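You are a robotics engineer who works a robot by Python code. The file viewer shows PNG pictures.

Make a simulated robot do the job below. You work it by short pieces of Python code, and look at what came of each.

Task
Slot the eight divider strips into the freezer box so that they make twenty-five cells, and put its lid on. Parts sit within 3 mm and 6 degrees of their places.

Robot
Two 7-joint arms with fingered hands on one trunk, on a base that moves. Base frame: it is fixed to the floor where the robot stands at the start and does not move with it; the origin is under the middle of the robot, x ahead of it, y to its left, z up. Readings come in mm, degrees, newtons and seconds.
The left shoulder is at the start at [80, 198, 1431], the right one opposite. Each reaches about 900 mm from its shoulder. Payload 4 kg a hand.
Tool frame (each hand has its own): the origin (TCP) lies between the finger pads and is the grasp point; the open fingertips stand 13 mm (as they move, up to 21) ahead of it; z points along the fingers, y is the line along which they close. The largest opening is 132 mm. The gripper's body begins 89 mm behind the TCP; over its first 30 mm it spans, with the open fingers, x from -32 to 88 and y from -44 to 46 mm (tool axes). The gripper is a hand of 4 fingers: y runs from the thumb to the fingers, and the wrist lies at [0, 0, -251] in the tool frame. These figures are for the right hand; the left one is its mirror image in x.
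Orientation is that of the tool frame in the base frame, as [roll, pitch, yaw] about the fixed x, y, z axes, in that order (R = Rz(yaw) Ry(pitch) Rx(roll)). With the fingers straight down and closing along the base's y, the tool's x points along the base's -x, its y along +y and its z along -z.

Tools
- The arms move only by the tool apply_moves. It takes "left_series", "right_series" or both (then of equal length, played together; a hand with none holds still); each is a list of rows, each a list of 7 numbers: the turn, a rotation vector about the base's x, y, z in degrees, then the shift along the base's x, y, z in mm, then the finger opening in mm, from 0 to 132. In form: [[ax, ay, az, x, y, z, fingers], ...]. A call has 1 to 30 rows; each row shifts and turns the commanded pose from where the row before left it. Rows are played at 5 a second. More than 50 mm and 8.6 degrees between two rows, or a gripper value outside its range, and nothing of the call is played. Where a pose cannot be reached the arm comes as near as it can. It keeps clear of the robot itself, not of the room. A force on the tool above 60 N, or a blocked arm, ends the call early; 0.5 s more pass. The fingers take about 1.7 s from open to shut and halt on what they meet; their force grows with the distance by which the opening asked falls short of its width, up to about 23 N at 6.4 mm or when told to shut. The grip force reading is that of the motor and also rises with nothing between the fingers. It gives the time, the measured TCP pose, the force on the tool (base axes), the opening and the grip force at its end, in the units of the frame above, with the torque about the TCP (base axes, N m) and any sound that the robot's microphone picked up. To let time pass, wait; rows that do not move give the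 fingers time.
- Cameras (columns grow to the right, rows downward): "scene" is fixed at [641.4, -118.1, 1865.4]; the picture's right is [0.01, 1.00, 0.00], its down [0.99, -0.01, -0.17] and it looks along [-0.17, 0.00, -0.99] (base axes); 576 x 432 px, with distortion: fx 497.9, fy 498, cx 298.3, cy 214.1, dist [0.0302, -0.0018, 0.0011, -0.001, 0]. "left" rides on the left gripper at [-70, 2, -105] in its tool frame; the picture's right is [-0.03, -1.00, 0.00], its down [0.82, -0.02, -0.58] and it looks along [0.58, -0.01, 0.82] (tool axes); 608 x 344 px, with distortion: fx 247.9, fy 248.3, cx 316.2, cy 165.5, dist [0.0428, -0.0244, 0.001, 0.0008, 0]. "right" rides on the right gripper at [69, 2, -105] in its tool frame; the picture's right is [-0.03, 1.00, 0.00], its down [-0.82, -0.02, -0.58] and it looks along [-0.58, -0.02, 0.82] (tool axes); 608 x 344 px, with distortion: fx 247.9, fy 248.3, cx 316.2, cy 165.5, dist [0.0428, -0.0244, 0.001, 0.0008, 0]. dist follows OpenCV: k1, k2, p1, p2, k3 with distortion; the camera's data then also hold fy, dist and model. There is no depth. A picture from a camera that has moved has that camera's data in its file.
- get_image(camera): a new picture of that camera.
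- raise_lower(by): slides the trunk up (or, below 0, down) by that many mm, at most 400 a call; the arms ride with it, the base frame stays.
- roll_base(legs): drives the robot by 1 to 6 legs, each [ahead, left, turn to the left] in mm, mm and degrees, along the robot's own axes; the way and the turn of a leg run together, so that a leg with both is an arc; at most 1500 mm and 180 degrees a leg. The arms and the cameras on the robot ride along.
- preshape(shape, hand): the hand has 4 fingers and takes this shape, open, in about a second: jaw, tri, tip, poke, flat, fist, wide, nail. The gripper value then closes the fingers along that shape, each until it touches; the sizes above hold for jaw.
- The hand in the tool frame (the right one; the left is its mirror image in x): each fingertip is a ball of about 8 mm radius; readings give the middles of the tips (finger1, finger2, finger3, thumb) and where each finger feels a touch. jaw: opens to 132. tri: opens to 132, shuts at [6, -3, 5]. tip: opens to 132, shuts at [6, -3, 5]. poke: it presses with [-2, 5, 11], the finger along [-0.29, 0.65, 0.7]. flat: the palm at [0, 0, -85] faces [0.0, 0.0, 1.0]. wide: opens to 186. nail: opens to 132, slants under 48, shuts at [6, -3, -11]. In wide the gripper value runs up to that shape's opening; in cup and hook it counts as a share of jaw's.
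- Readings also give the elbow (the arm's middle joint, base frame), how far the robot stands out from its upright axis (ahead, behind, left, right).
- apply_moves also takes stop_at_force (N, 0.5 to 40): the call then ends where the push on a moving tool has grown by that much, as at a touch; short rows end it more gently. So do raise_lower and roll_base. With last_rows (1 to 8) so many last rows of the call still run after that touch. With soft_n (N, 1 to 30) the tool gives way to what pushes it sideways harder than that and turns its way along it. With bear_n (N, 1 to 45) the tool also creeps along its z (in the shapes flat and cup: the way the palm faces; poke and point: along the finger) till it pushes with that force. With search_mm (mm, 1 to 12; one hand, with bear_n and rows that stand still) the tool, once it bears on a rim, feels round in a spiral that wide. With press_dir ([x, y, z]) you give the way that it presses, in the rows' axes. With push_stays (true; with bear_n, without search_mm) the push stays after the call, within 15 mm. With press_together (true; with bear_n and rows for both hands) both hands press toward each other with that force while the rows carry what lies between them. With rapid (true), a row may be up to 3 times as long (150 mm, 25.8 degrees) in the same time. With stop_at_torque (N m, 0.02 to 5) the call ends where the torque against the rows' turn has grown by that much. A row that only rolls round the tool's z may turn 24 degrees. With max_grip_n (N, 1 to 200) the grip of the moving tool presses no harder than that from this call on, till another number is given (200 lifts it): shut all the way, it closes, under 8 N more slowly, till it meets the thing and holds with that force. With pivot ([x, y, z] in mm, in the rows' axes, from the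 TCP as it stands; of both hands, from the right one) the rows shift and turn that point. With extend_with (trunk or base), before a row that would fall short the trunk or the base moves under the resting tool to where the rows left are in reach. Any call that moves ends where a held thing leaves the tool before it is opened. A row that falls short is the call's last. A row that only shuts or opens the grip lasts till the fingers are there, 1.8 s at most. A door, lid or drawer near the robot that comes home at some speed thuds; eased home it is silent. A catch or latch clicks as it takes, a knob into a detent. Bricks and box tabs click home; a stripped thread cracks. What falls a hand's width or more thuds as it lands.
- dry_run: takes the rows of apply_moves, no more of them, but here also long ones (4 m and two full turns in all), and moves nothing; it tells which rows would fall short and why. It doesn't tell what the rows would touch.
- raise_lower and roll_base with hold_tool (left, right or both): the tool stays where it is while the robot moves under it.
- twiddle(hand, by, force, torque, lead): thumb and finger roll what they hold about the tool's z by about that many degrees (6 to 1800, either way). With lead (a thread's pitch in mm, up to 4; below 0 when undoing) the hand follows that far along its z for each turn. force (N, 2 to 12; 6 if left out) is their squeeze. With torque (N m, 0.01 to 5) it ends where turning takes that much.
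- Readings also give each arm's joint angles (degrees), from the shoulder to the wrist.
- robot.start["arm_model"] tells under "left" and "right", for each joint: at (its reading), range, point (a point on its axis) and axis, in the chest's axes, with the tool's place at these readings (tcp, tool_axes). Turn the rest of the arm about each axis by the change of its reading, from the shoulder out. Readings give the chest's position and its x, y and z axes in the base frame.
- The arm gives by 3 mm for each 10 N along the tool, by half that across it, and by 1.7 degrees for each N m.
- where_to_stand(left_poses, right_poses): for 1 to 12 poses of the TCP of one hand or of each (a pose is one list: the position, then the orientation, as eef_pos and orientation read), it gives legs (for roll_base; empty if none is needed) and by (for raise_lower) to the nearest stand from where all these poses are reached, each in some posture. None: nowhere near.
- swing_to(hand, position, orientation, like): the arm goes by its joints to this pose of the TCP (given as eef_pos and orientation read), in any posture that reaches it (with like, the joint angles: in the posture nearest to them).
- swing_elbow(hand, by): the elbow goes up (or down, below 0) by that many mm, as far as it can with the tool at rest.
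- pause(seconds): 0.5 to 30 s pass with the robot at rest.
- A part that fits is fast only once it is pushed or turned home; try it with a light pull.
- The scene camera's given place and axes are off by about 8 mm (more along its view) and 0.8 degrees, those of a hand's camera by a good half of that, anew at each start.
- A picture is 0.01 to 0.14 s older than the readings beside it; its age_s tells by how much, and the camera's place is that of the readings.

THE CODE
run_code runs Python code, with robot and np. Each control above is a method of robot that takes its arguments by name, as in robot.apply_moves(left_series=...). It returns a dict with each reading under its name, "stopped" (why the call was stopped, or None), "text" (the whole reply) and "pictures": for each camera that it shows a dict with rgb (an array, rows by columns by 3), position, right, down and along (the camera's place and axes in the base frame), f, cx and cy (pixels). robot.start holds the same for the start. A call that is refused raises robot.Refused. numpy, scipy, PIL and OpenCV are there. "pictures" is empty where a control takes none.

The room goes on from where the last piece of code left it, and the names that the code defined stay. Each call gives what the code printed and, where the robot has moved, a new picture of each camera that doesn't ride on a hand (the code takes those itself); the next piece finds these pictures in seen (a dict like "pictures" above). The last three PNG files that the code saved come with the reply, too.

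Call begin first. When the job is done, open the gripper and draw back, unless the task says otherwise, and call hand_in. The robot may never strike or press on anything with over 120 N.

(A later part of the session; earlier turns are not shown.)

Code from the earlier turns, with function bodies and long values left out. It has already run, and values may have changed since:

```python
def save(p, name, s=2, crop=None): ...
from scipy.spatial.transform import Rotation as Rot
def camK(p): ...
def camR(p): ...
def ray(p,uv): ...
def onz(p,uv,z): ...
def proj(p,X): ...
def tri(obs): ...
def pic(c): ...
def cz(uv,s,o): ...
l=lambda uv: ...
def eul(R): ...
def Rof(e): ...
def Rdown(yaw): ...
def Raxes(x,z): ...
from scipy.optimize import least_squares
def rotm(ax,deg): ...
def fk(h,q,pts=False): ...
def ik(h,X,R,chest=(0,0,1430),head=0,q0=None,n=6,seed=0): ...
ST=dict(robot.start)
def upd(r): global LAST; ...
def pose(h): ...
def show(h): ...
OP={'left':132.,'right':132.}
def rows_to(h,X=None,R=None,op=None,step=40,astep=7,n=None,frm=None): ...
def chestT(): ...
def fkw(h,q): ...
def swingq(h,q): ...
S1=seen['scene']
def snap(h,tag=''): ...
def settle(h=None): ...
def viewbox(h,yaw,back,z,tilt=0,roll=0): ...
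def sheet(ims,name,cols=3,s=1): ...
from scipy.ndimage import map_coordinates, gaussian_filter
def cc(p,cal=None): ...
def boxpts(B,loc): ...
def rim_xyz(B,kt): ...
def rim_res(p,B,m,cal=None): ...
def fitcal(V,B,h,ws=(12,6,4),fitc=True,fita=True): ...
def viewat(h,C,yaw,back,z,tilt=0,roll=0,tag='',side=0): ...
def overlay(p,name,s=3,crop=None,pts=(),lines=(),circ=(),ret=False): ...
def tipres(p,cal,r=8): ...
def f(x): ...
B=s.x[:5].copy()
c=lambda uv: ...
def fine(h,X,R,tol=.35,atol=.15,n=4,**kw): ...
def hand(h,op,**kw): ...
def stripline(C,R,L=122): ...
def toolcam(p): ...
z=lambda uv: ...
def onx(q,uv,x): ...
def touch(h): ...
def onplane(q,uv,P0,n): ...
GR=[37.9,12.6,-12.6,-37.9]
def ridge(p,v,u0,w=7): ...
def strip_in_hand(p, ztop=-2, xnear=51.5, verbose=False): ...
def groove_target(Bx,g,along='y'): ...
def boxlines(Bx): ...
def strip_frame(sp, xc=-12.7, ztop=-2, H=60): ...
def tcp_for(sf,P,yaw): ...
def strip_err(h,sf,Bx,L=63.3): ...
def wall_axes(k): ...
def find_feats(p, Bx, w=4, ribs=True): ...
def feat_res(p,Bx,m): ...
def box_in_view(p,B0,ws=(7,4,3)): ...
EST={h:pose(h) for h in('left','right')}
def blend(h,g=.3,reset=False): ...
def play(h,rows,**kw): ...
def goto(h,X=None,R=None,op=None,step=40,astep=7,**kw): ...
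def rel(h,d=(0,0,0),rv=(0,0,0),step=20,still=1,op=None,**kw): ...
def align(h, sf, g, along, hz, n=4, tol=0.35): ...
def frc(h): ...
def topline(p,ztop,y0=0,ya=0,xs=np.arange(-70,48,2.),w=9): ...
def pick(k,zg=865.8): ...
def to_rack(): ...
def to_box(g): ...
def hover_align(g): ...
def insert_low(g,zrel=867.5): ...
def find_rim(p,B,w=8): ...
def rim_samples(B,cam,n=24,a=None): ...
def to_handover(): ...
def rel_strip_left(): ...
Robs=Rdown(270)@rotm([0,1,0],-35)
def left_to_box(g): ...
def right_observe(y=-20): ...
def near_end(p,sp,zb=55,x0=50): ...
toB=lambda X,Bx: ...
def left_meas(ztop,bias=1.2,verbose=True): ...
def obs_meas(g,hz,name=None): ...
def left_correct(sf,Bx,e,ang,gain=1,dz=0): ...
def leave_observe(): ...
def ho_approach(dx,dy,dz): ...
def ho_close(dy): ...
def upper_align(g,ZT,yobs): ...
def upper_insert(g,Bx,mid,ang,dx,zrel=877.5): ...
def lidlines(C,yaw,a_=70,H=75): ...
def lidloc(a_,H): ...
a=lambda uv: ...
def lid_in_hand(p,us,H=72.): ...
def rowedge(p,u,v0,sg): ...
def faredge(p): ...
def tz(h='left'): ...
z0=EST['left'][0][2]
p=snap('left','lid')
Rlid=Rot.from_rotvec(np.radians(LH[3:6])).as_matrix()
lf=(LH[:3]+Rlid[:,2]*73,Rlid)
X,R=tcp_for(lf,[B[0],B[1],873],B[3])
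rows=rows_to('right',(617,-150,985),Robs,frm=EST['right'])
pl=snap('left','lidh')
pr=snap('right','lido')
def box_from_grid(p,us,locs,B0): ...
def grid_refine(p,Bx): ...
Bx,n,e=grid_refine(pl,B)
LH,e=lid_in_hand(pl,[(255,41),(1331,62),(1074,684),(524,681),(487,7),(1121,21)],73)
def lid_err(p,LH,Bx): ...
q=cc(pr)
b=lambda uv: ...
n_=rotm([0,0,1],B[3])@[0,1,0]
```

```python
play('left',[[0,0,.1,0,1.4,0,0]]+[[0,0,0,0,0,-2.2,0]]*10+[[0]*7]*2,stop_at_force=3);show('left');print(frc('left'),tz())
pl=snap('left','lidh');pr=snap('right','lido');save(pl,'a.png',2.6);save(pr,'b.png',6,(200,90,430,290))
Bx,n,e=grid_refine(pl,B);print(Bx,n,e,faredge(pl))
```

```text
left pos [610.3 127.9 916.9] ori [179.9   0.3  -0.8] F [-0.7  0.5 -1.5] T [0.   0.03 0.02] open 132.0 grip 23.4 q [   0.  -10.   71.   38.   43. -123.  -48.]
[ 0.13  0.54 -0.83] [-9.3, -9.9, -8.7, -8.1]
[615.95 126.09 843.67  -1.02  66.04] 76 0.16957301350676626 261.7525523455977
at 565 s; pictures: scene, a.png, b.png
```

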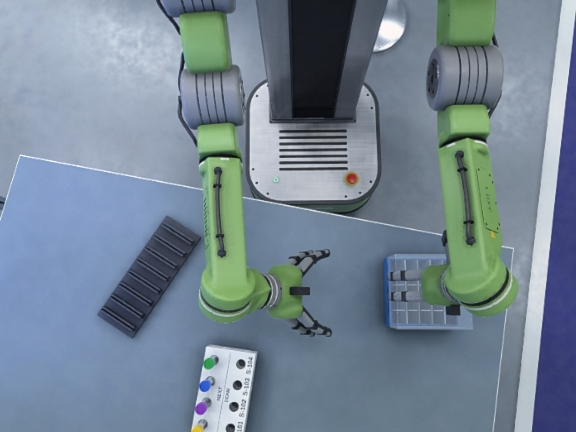

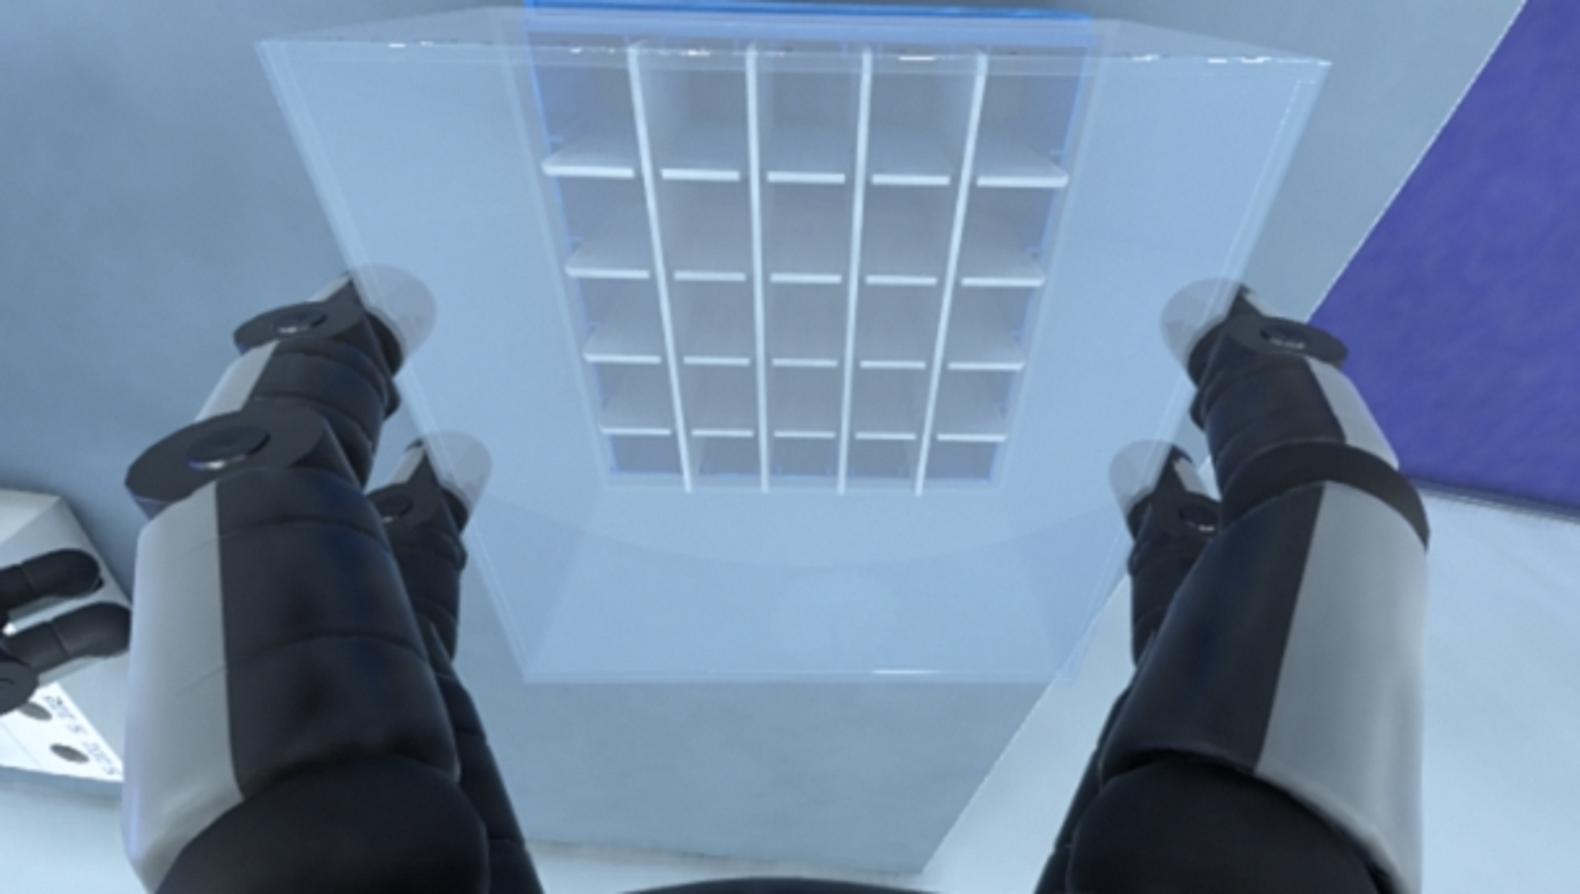

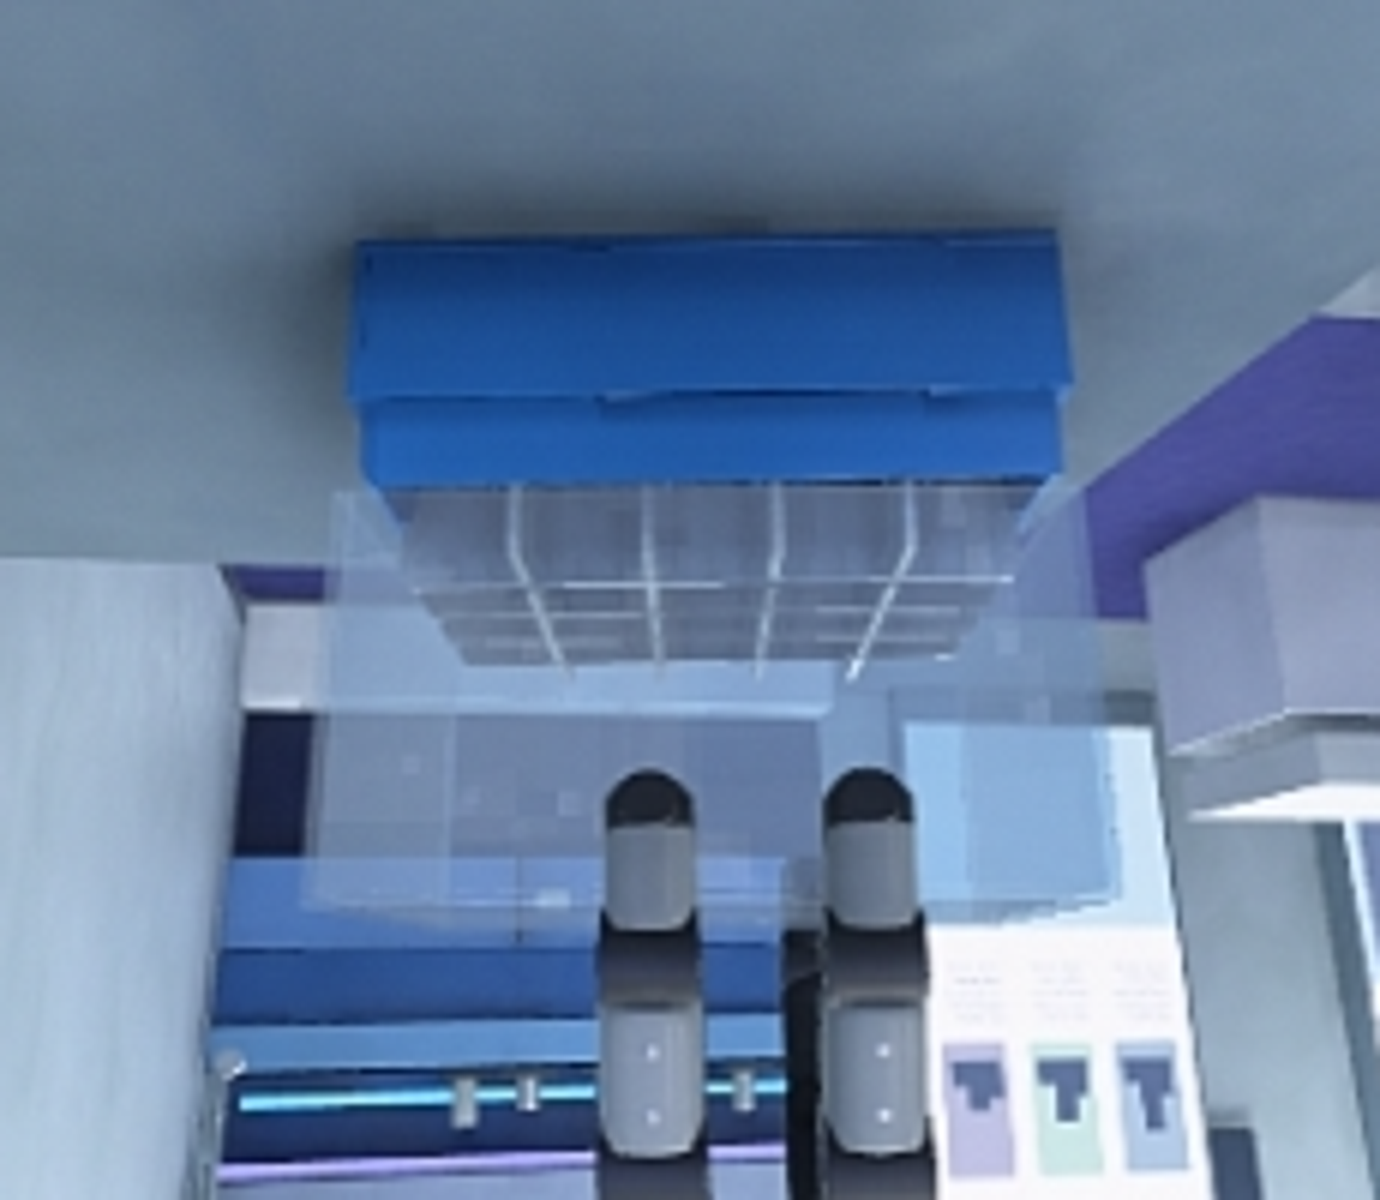

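```python
LH,e=lid_in_hand(pl,[(255,41),(1331,62),(1074,684),(524,681),(487,7),(1121,21)],73)
er,an=lid_err(pl,LH,Bx);print(er,an)
q=cc(pr)
for u in[(348,402),(1073,384),(335,492),(1085,481),(300,908),(1123,903)]:
    print(u,toB(onplane(q,b(u),boxpts(B,[0,-70,0])[0],n_),B)[0])
d=-.6*er
play('left',[[0,0,-.6*an[2],d[0],d[1],0,0]]+[[0,0,0,0,0,-1.5,0]]*17+[[0]*7]*2,stop_at_force=5);show('left');print(frc('left'),tz())
print([l_ for l_ in LAST['text'].split('\n') if not l_.startswith(('left_','right_'))])
pl=snap('left','lidh');pr=snap('right','lido');save(pl,'a.png',2.6);save(pr,'b.png',6,(200,90,430,290))
```

```text
[ 0.36 -0.12  5.21] [-0.42  0.27  0.38]
(348, 402) [ 67.87 -70.   -14.46]
(1073, 384) [-70.05 -70.   -15.58]
(335, 492) [ 69.17 -70.     3.5 ]
(1085, 481) [-70.19 -70.     3.98]
(300, 908) [ 70.1  -70.    76.98]
(1123, 903) [-68.07 -70.    78.88]
STOPPED: stopped in row 16 (left hand): the force on the tool changed by as much as was asked; the commanded pose now lies on the row's line, as far along as the tool got
left pos [610.6 126.9 897.8] ori [-179.9    0.2   -1.4] F [-0.6 -0.8  1. ] T [0.08 0.01 0.02] open 127.9 grip 22.8 q [  -0.  -10.   68.   39.   40. -120.  -50.]
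[-0.6 -0.8  1. ] [-8.7, -10.1, -8.0, -8.1]
['time: 568.3', "left joints allow a turn about the tool's z of: [130.0, -230.0]", 'trunk travel left (down, up): [-784.0, 56.0]', 'robot x, y, heading: [85.9, -70.9, -0.2]', 'stands out: [614.0, 275.0, 282.0, 275.0]', 'chest position: [90.2, -69.3, 1374.3]', 'chest axes: [[1.0, -0.0015, -0.0023], [0.0015, 1.0, -0.0002], [0.0023, 0.0002, 1.0]]', 'stops so far: 5', "stopped in row 16 (left hand): the force on the tool changed by as much as was asked; the commanded pose now lies on the row's line, as far along as the tool got"]
at 568 s; pictures: scene, a.png, b.png
```

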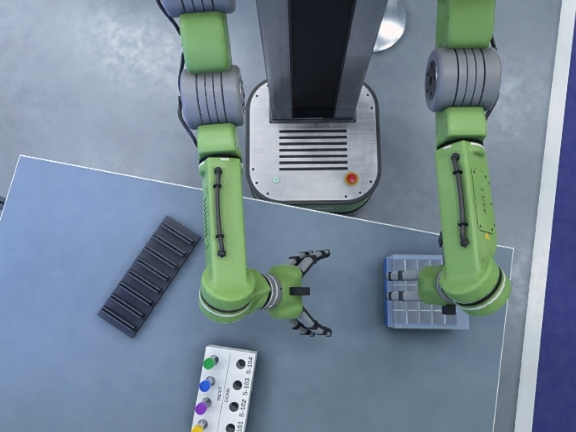

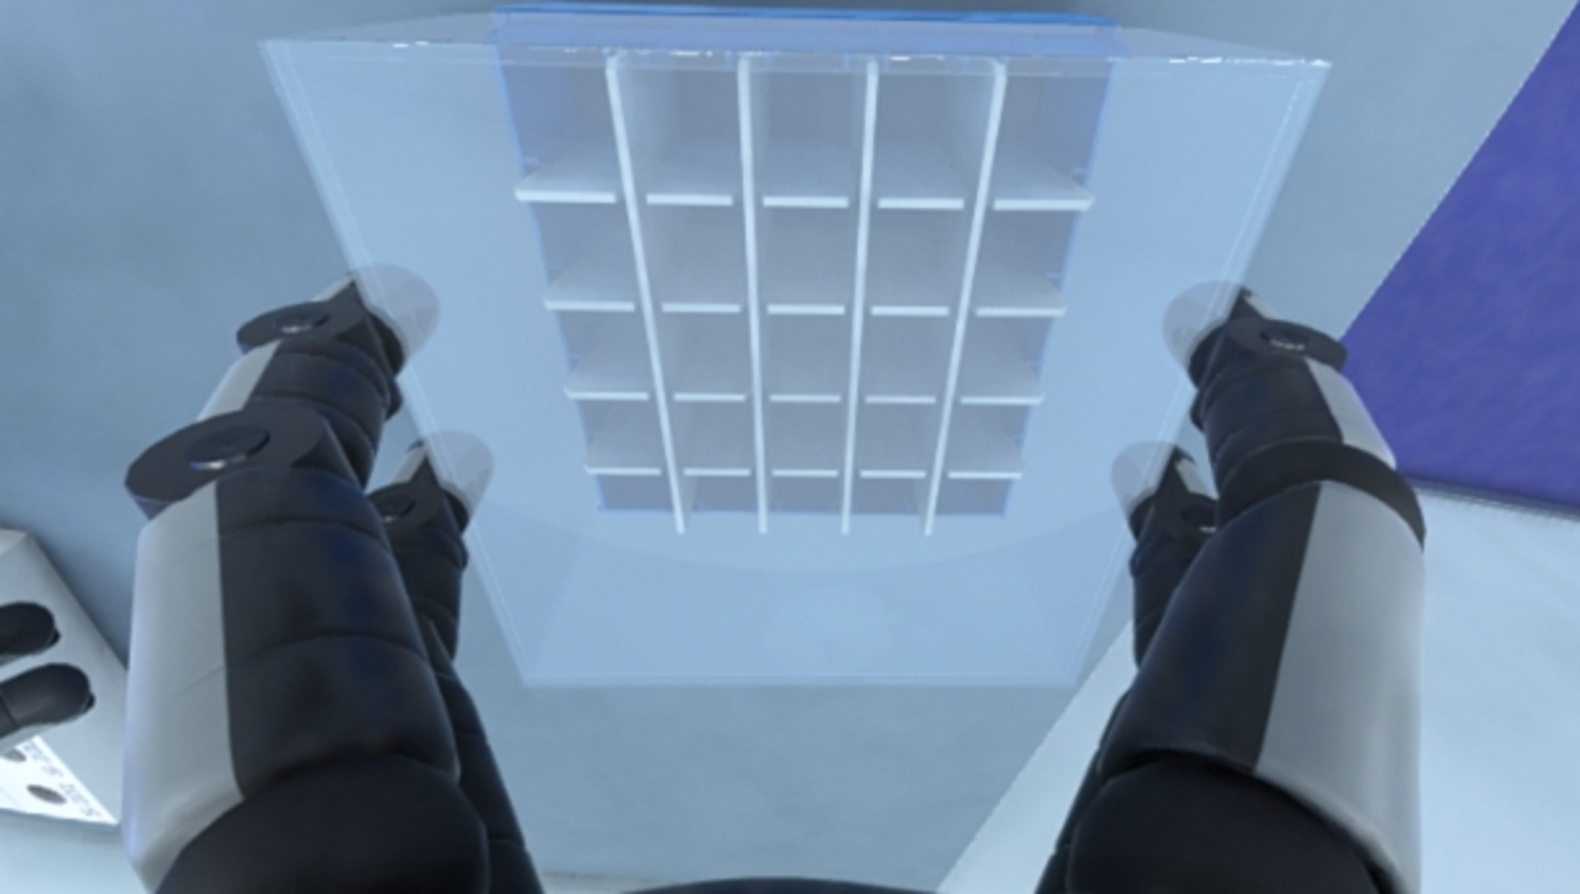

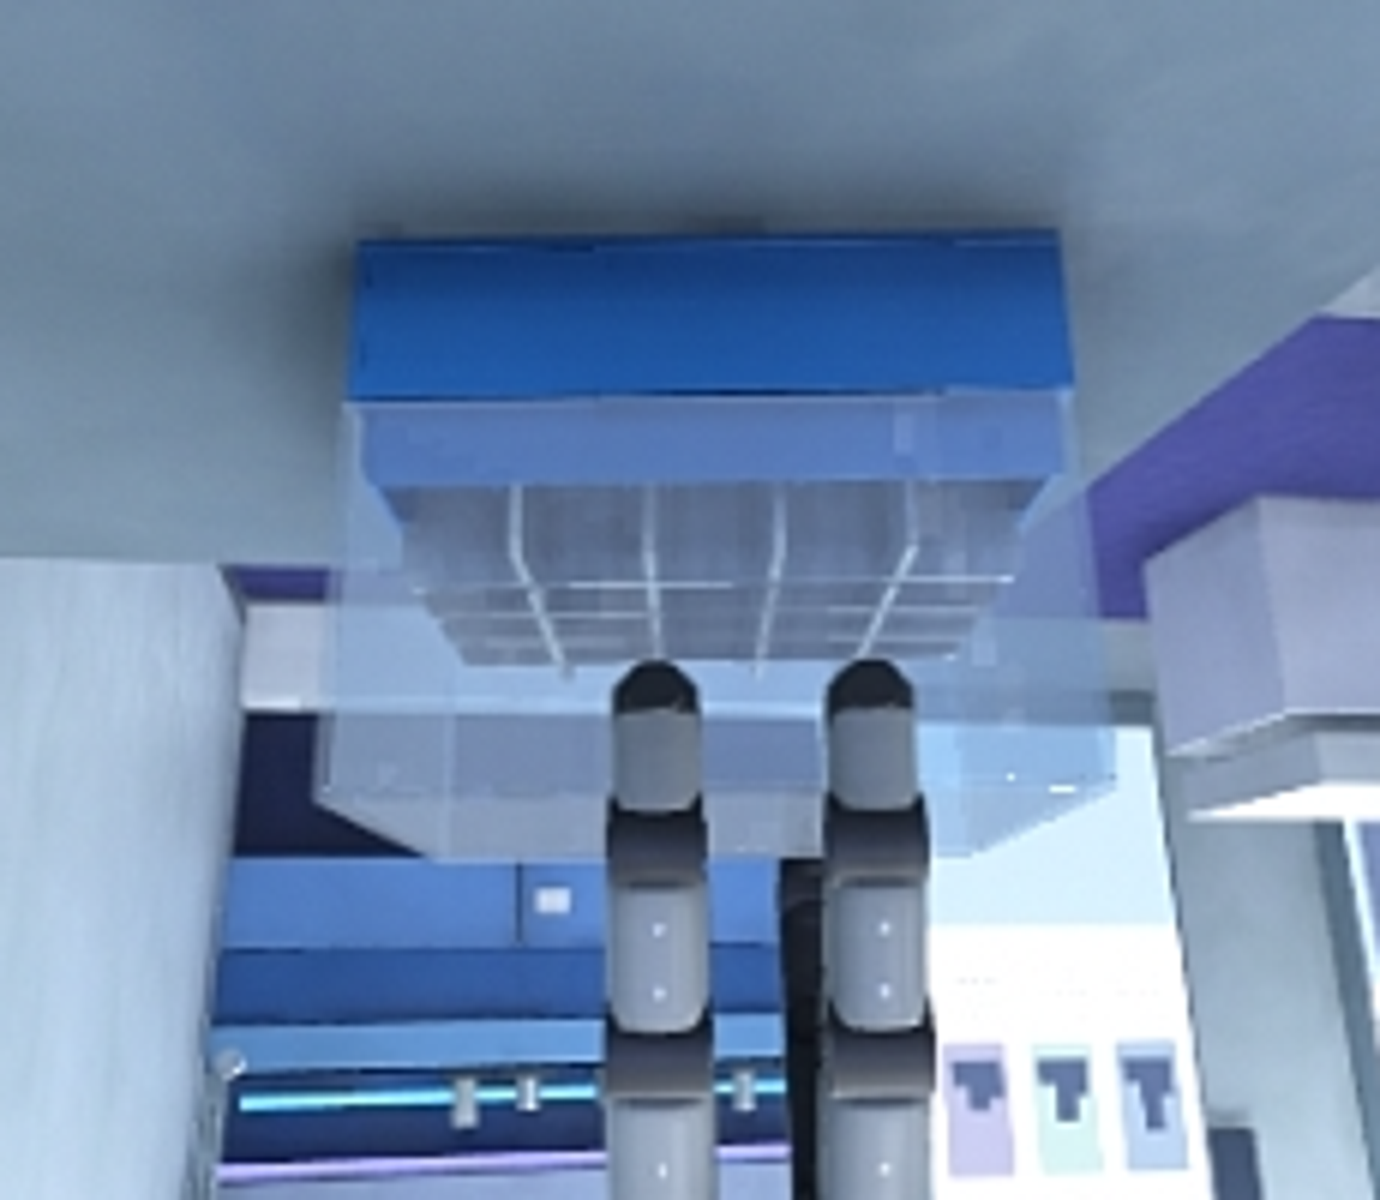

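```python
play('left',[[0]*6+[175]]*3);print(touch('left'),ST['left_opening'])
if not touch('left'):
    rel('left',(0,0,20),step=5,still=0,stop_at_force=3);rel('left',(0,0,40),step=14,still=0)
    upd(robot.preshape(shape='jaw',hand='left'));OP['left']=132
    play('left',[[0]*6+[30]]*2)
    goto('left',(B[0],B[1],930),Rdown(B[3]),step=10)
    rel('left',(0,0,-22),step=1.5,still=2,stop_at_force=3);show('left');print(touch('left'))
    z1=ST['left_eef_pos'][2]
    play('left',[[0]*6+[30]]*8,bear_n=15);show('left');print(frc('left'),z1)
    print([l_ for l_ in LAST['text'].split('\n') if not l_.startswith(('left_','right_'))])
    pr=snap('right','lido');save(pr,'b.png',6,(200,90,430,290))
    rel('left',(0,0,15),step=3,still=0);rel('left',(0,0,50),step=15,still=1,op=132)
    pl=snap('left','fin');save(pl,'a.png',2.6)
```

```text
None 174.3
STOPPED: stopped in row 8 (left hand): the force on the tool changed by as much as was asked; the commanded pose now lies on the row's line, as far along as the tool got
left pos [618.1 127.7 922.4] ori [179.9   0.1  -1.3] F [-0.1  1.   0.3] T [0.04 0.   0.  ] open 30.3 grip 0.0 q [   0.   -9.   71.   37.   43. -123.  -49.]
None
left pos [619.3 127.3 923.3] ori [-180.    -0.4   -1. ] F [-2.1  1.6 17. ] T [ 0.01  0.18 -0.04] open 27.8 grip 0.1 q [   0.   -8.   70.   37.   42. -122.  -49.]
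[-2.27  0.48 14.03] 922.4
['time: 581.0', "left joints allow a turn about the tool's z of: [130.0, -230.0]", 'trunk travel left (down, up): [-784.0, 56.0]', 'robot x, y, heading: [86.0, -70.9, -0.2]', 'stands out: [613.0, 275.0, 275.0, 275.0]', 'chest position: [89.3, -70.1, 1374.6]', 'chest axes: [[1.0, -0.0016, -0.0005], [0.0016, 1.0, 0.0004], [0.0005, -0.0004, 1.0]]', 'stops so far: 5']
at 584 s; pictures: scene, b.png, a.png
```

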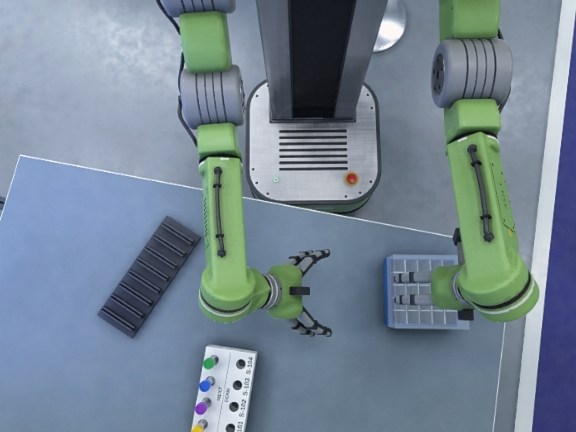

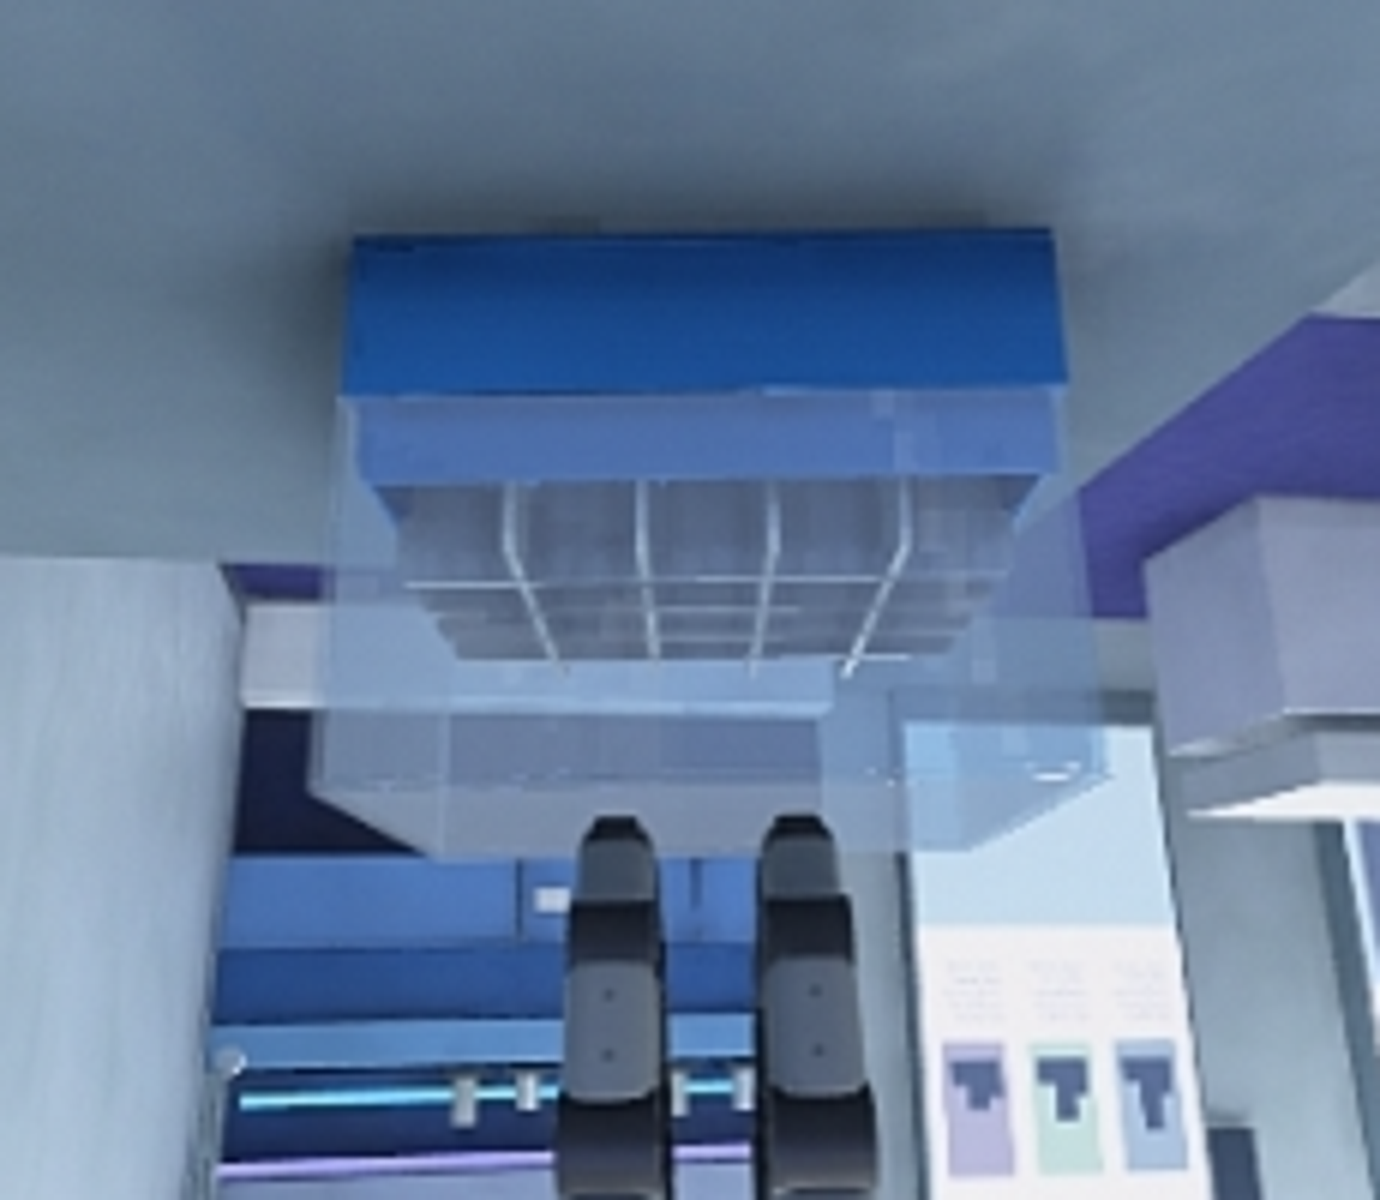

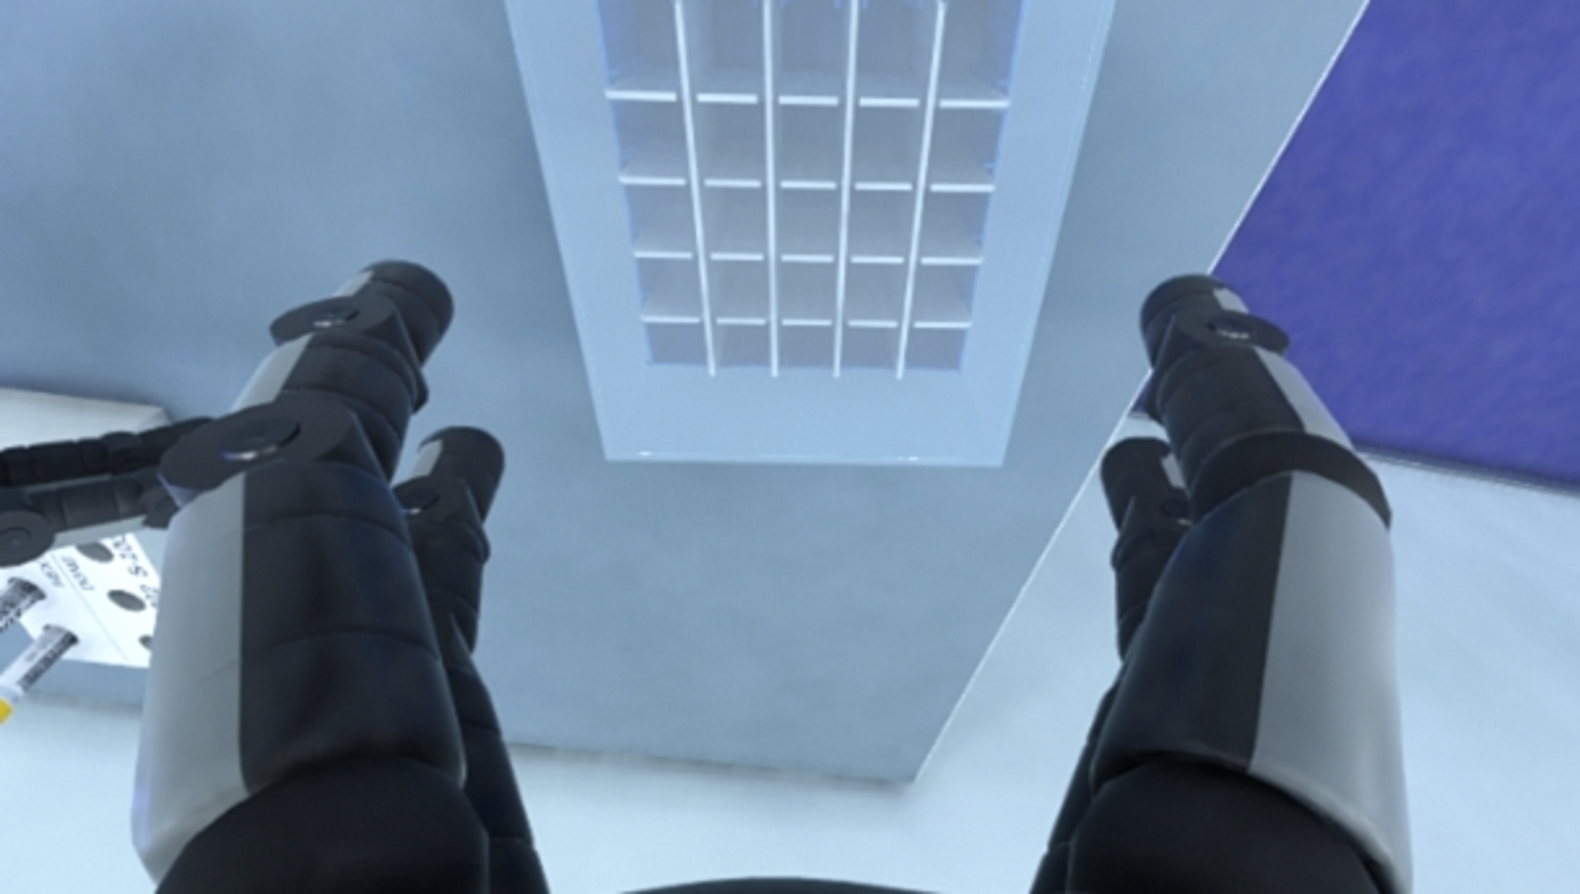

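```python
goto('left',(500,126,975),Rdown(0),step=25);rel('left',still=1);show('left')
p1=snap('left','fin');save(p1,'a.png',6,(220,80,420,260))
goto('left',(600,270,975),Rdown(285),step=25);rel('left',still=1);show('left')
p2=snap('left','fin');save(p2,'b.png',6,(170,80,400,280))
```

```text
left pos [499.1 124.2 974.5] ori [-179.9    0.2   -0.1] F [-0.2  0.9  0.2] T [ 0.01 -0.01  0.01] open 131.2 grip 0.0 q [  -1.  -44.   90.   63.   55. -142.  -34.]
left pos [599.7 270.2 977.3] ori [179.9  -0.1 -75. ] F [-0.3 -0.2  0.4] T [ 0.03  0.01 -0.02] open 131.2 grip 0.0 q [  18.   -1.   58.   56.   60. -148. -123.]
at 590 s; pictures: scene, a.png, b.png
```

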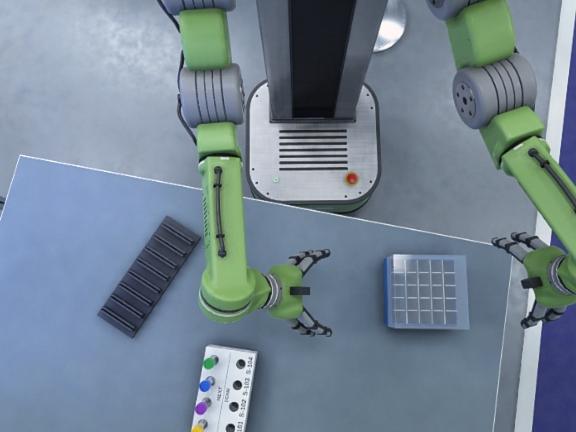

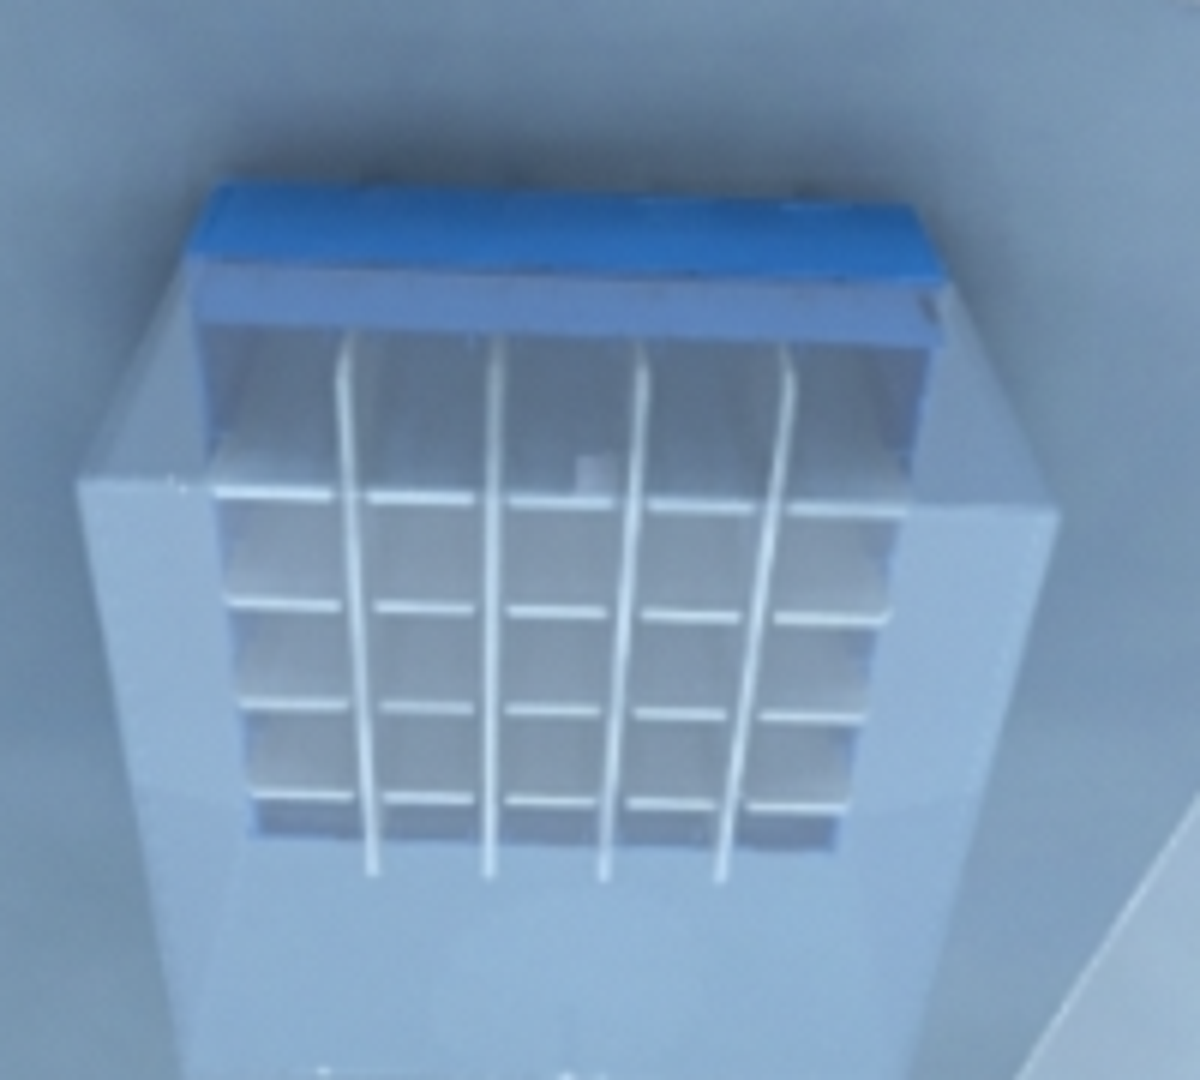

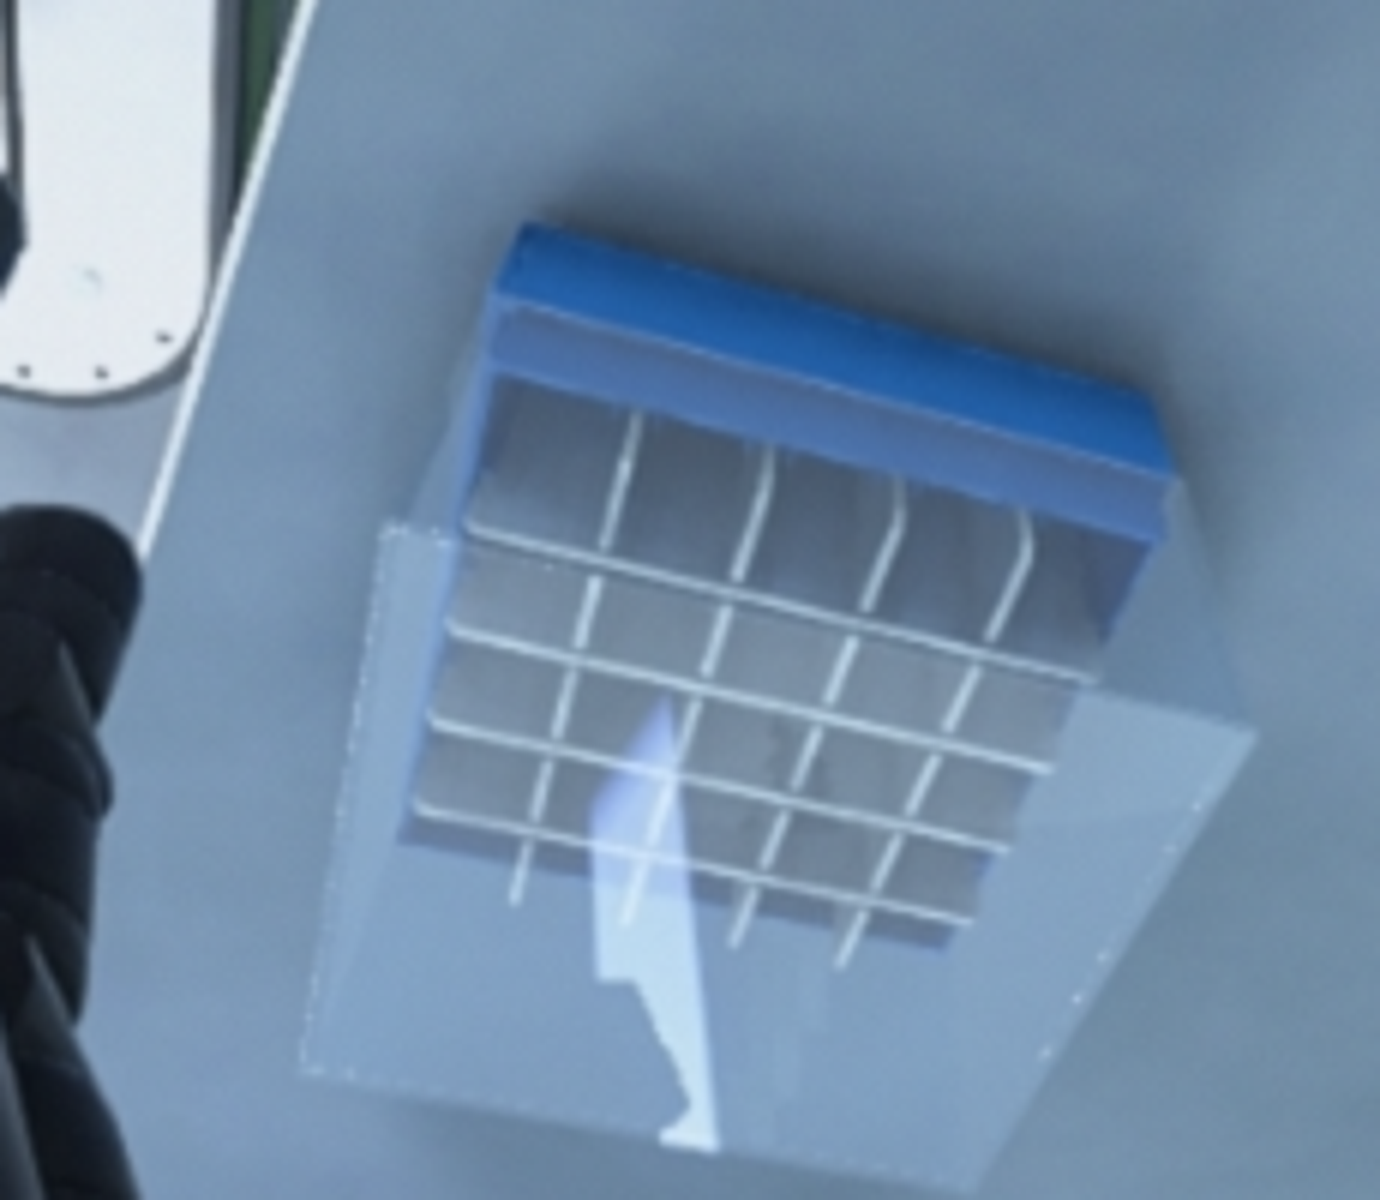

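```python
goto('right',(600,-150,1000),Robs,step=25)
goto('right',(540,-300,1030),Rdown(240),step=30)
goto('left',(540,310,1030),Rdown(320),step=30)
upd(robot.pause(seconds=1));show('left');show('right')
Sf=pic('scene');sheet([S1['rgb'][180:,60:520],Sf['rgb'][180:,60:520]],'a.png',1,2.6)
```

```text
left pos [ 537.4  309.3 1031.6] ori [-180.     0.3  -40. ] F [-1.1 -0.4  0.1] T [ 0.04 -0.01  0.  ] open 131.2 grip 0.2 q [  26.  -18.   84.   48.   62. -151.  -94.]
right pos [ 541.4 -300.  1030.6] ori [-179.9    0.  -120. ] F [-0.5  1.1  0. ] T [-0.01  0.02  0.01] open 131.8 grip 0.0 q [   5.  -28.   86.   58.   66. -156.  -88.]
at 596 s; pictures: scene, a.png
```

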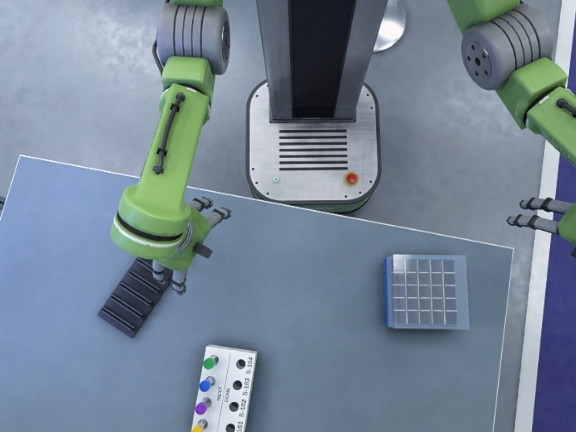

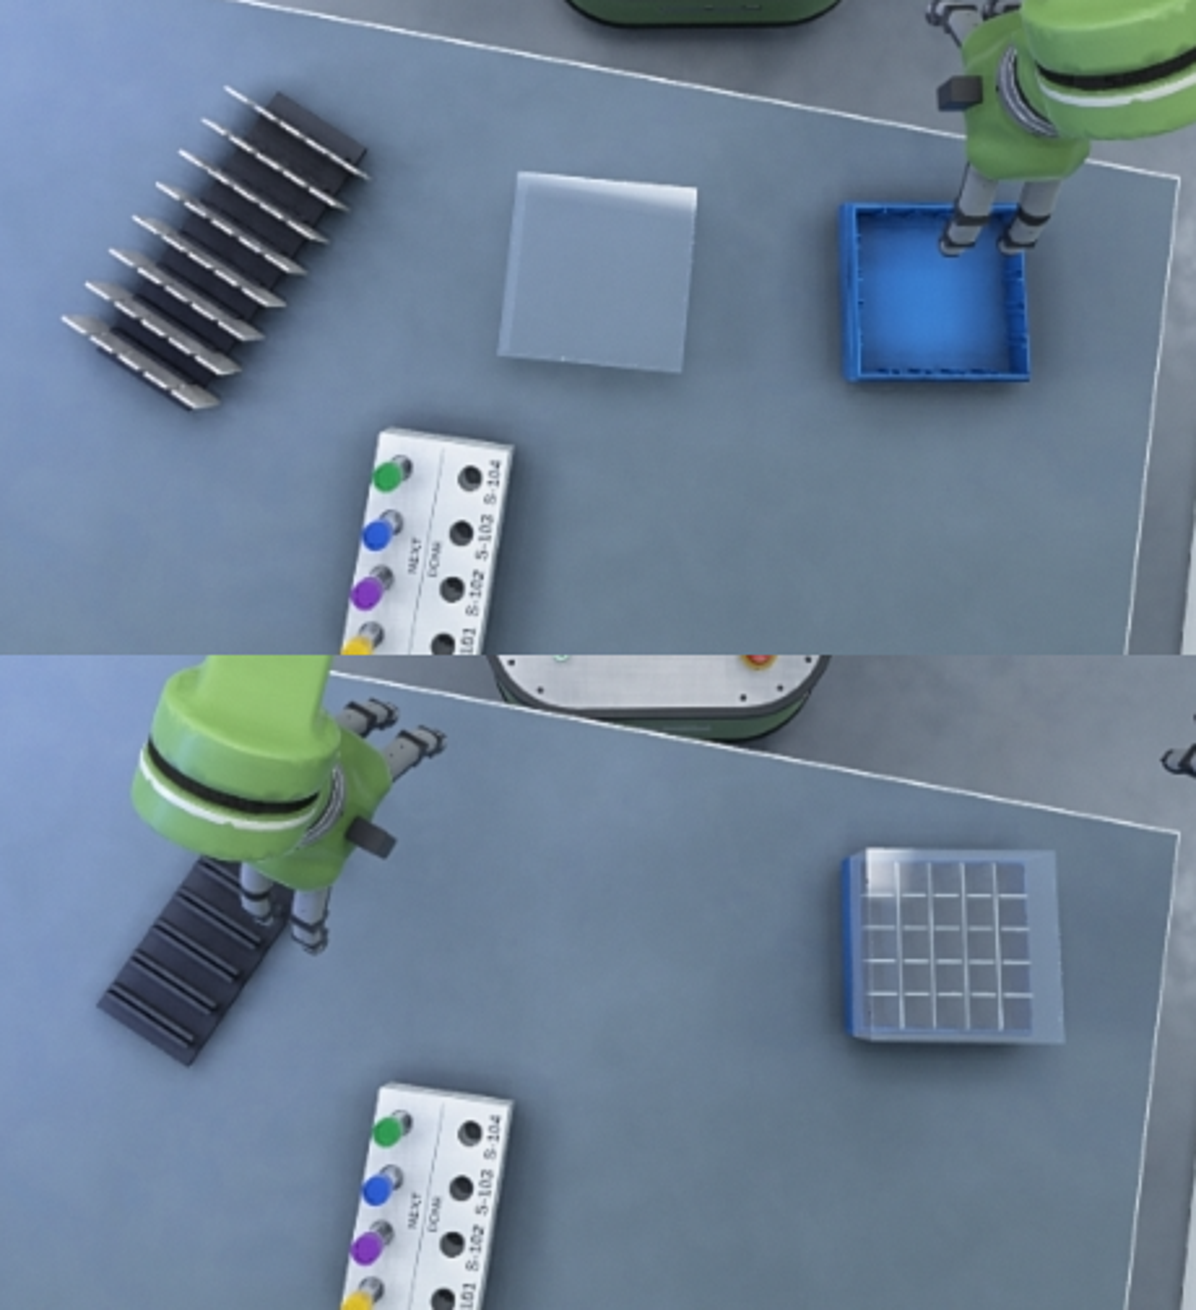

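Request:
hand_in()

```text
Handed in.
```

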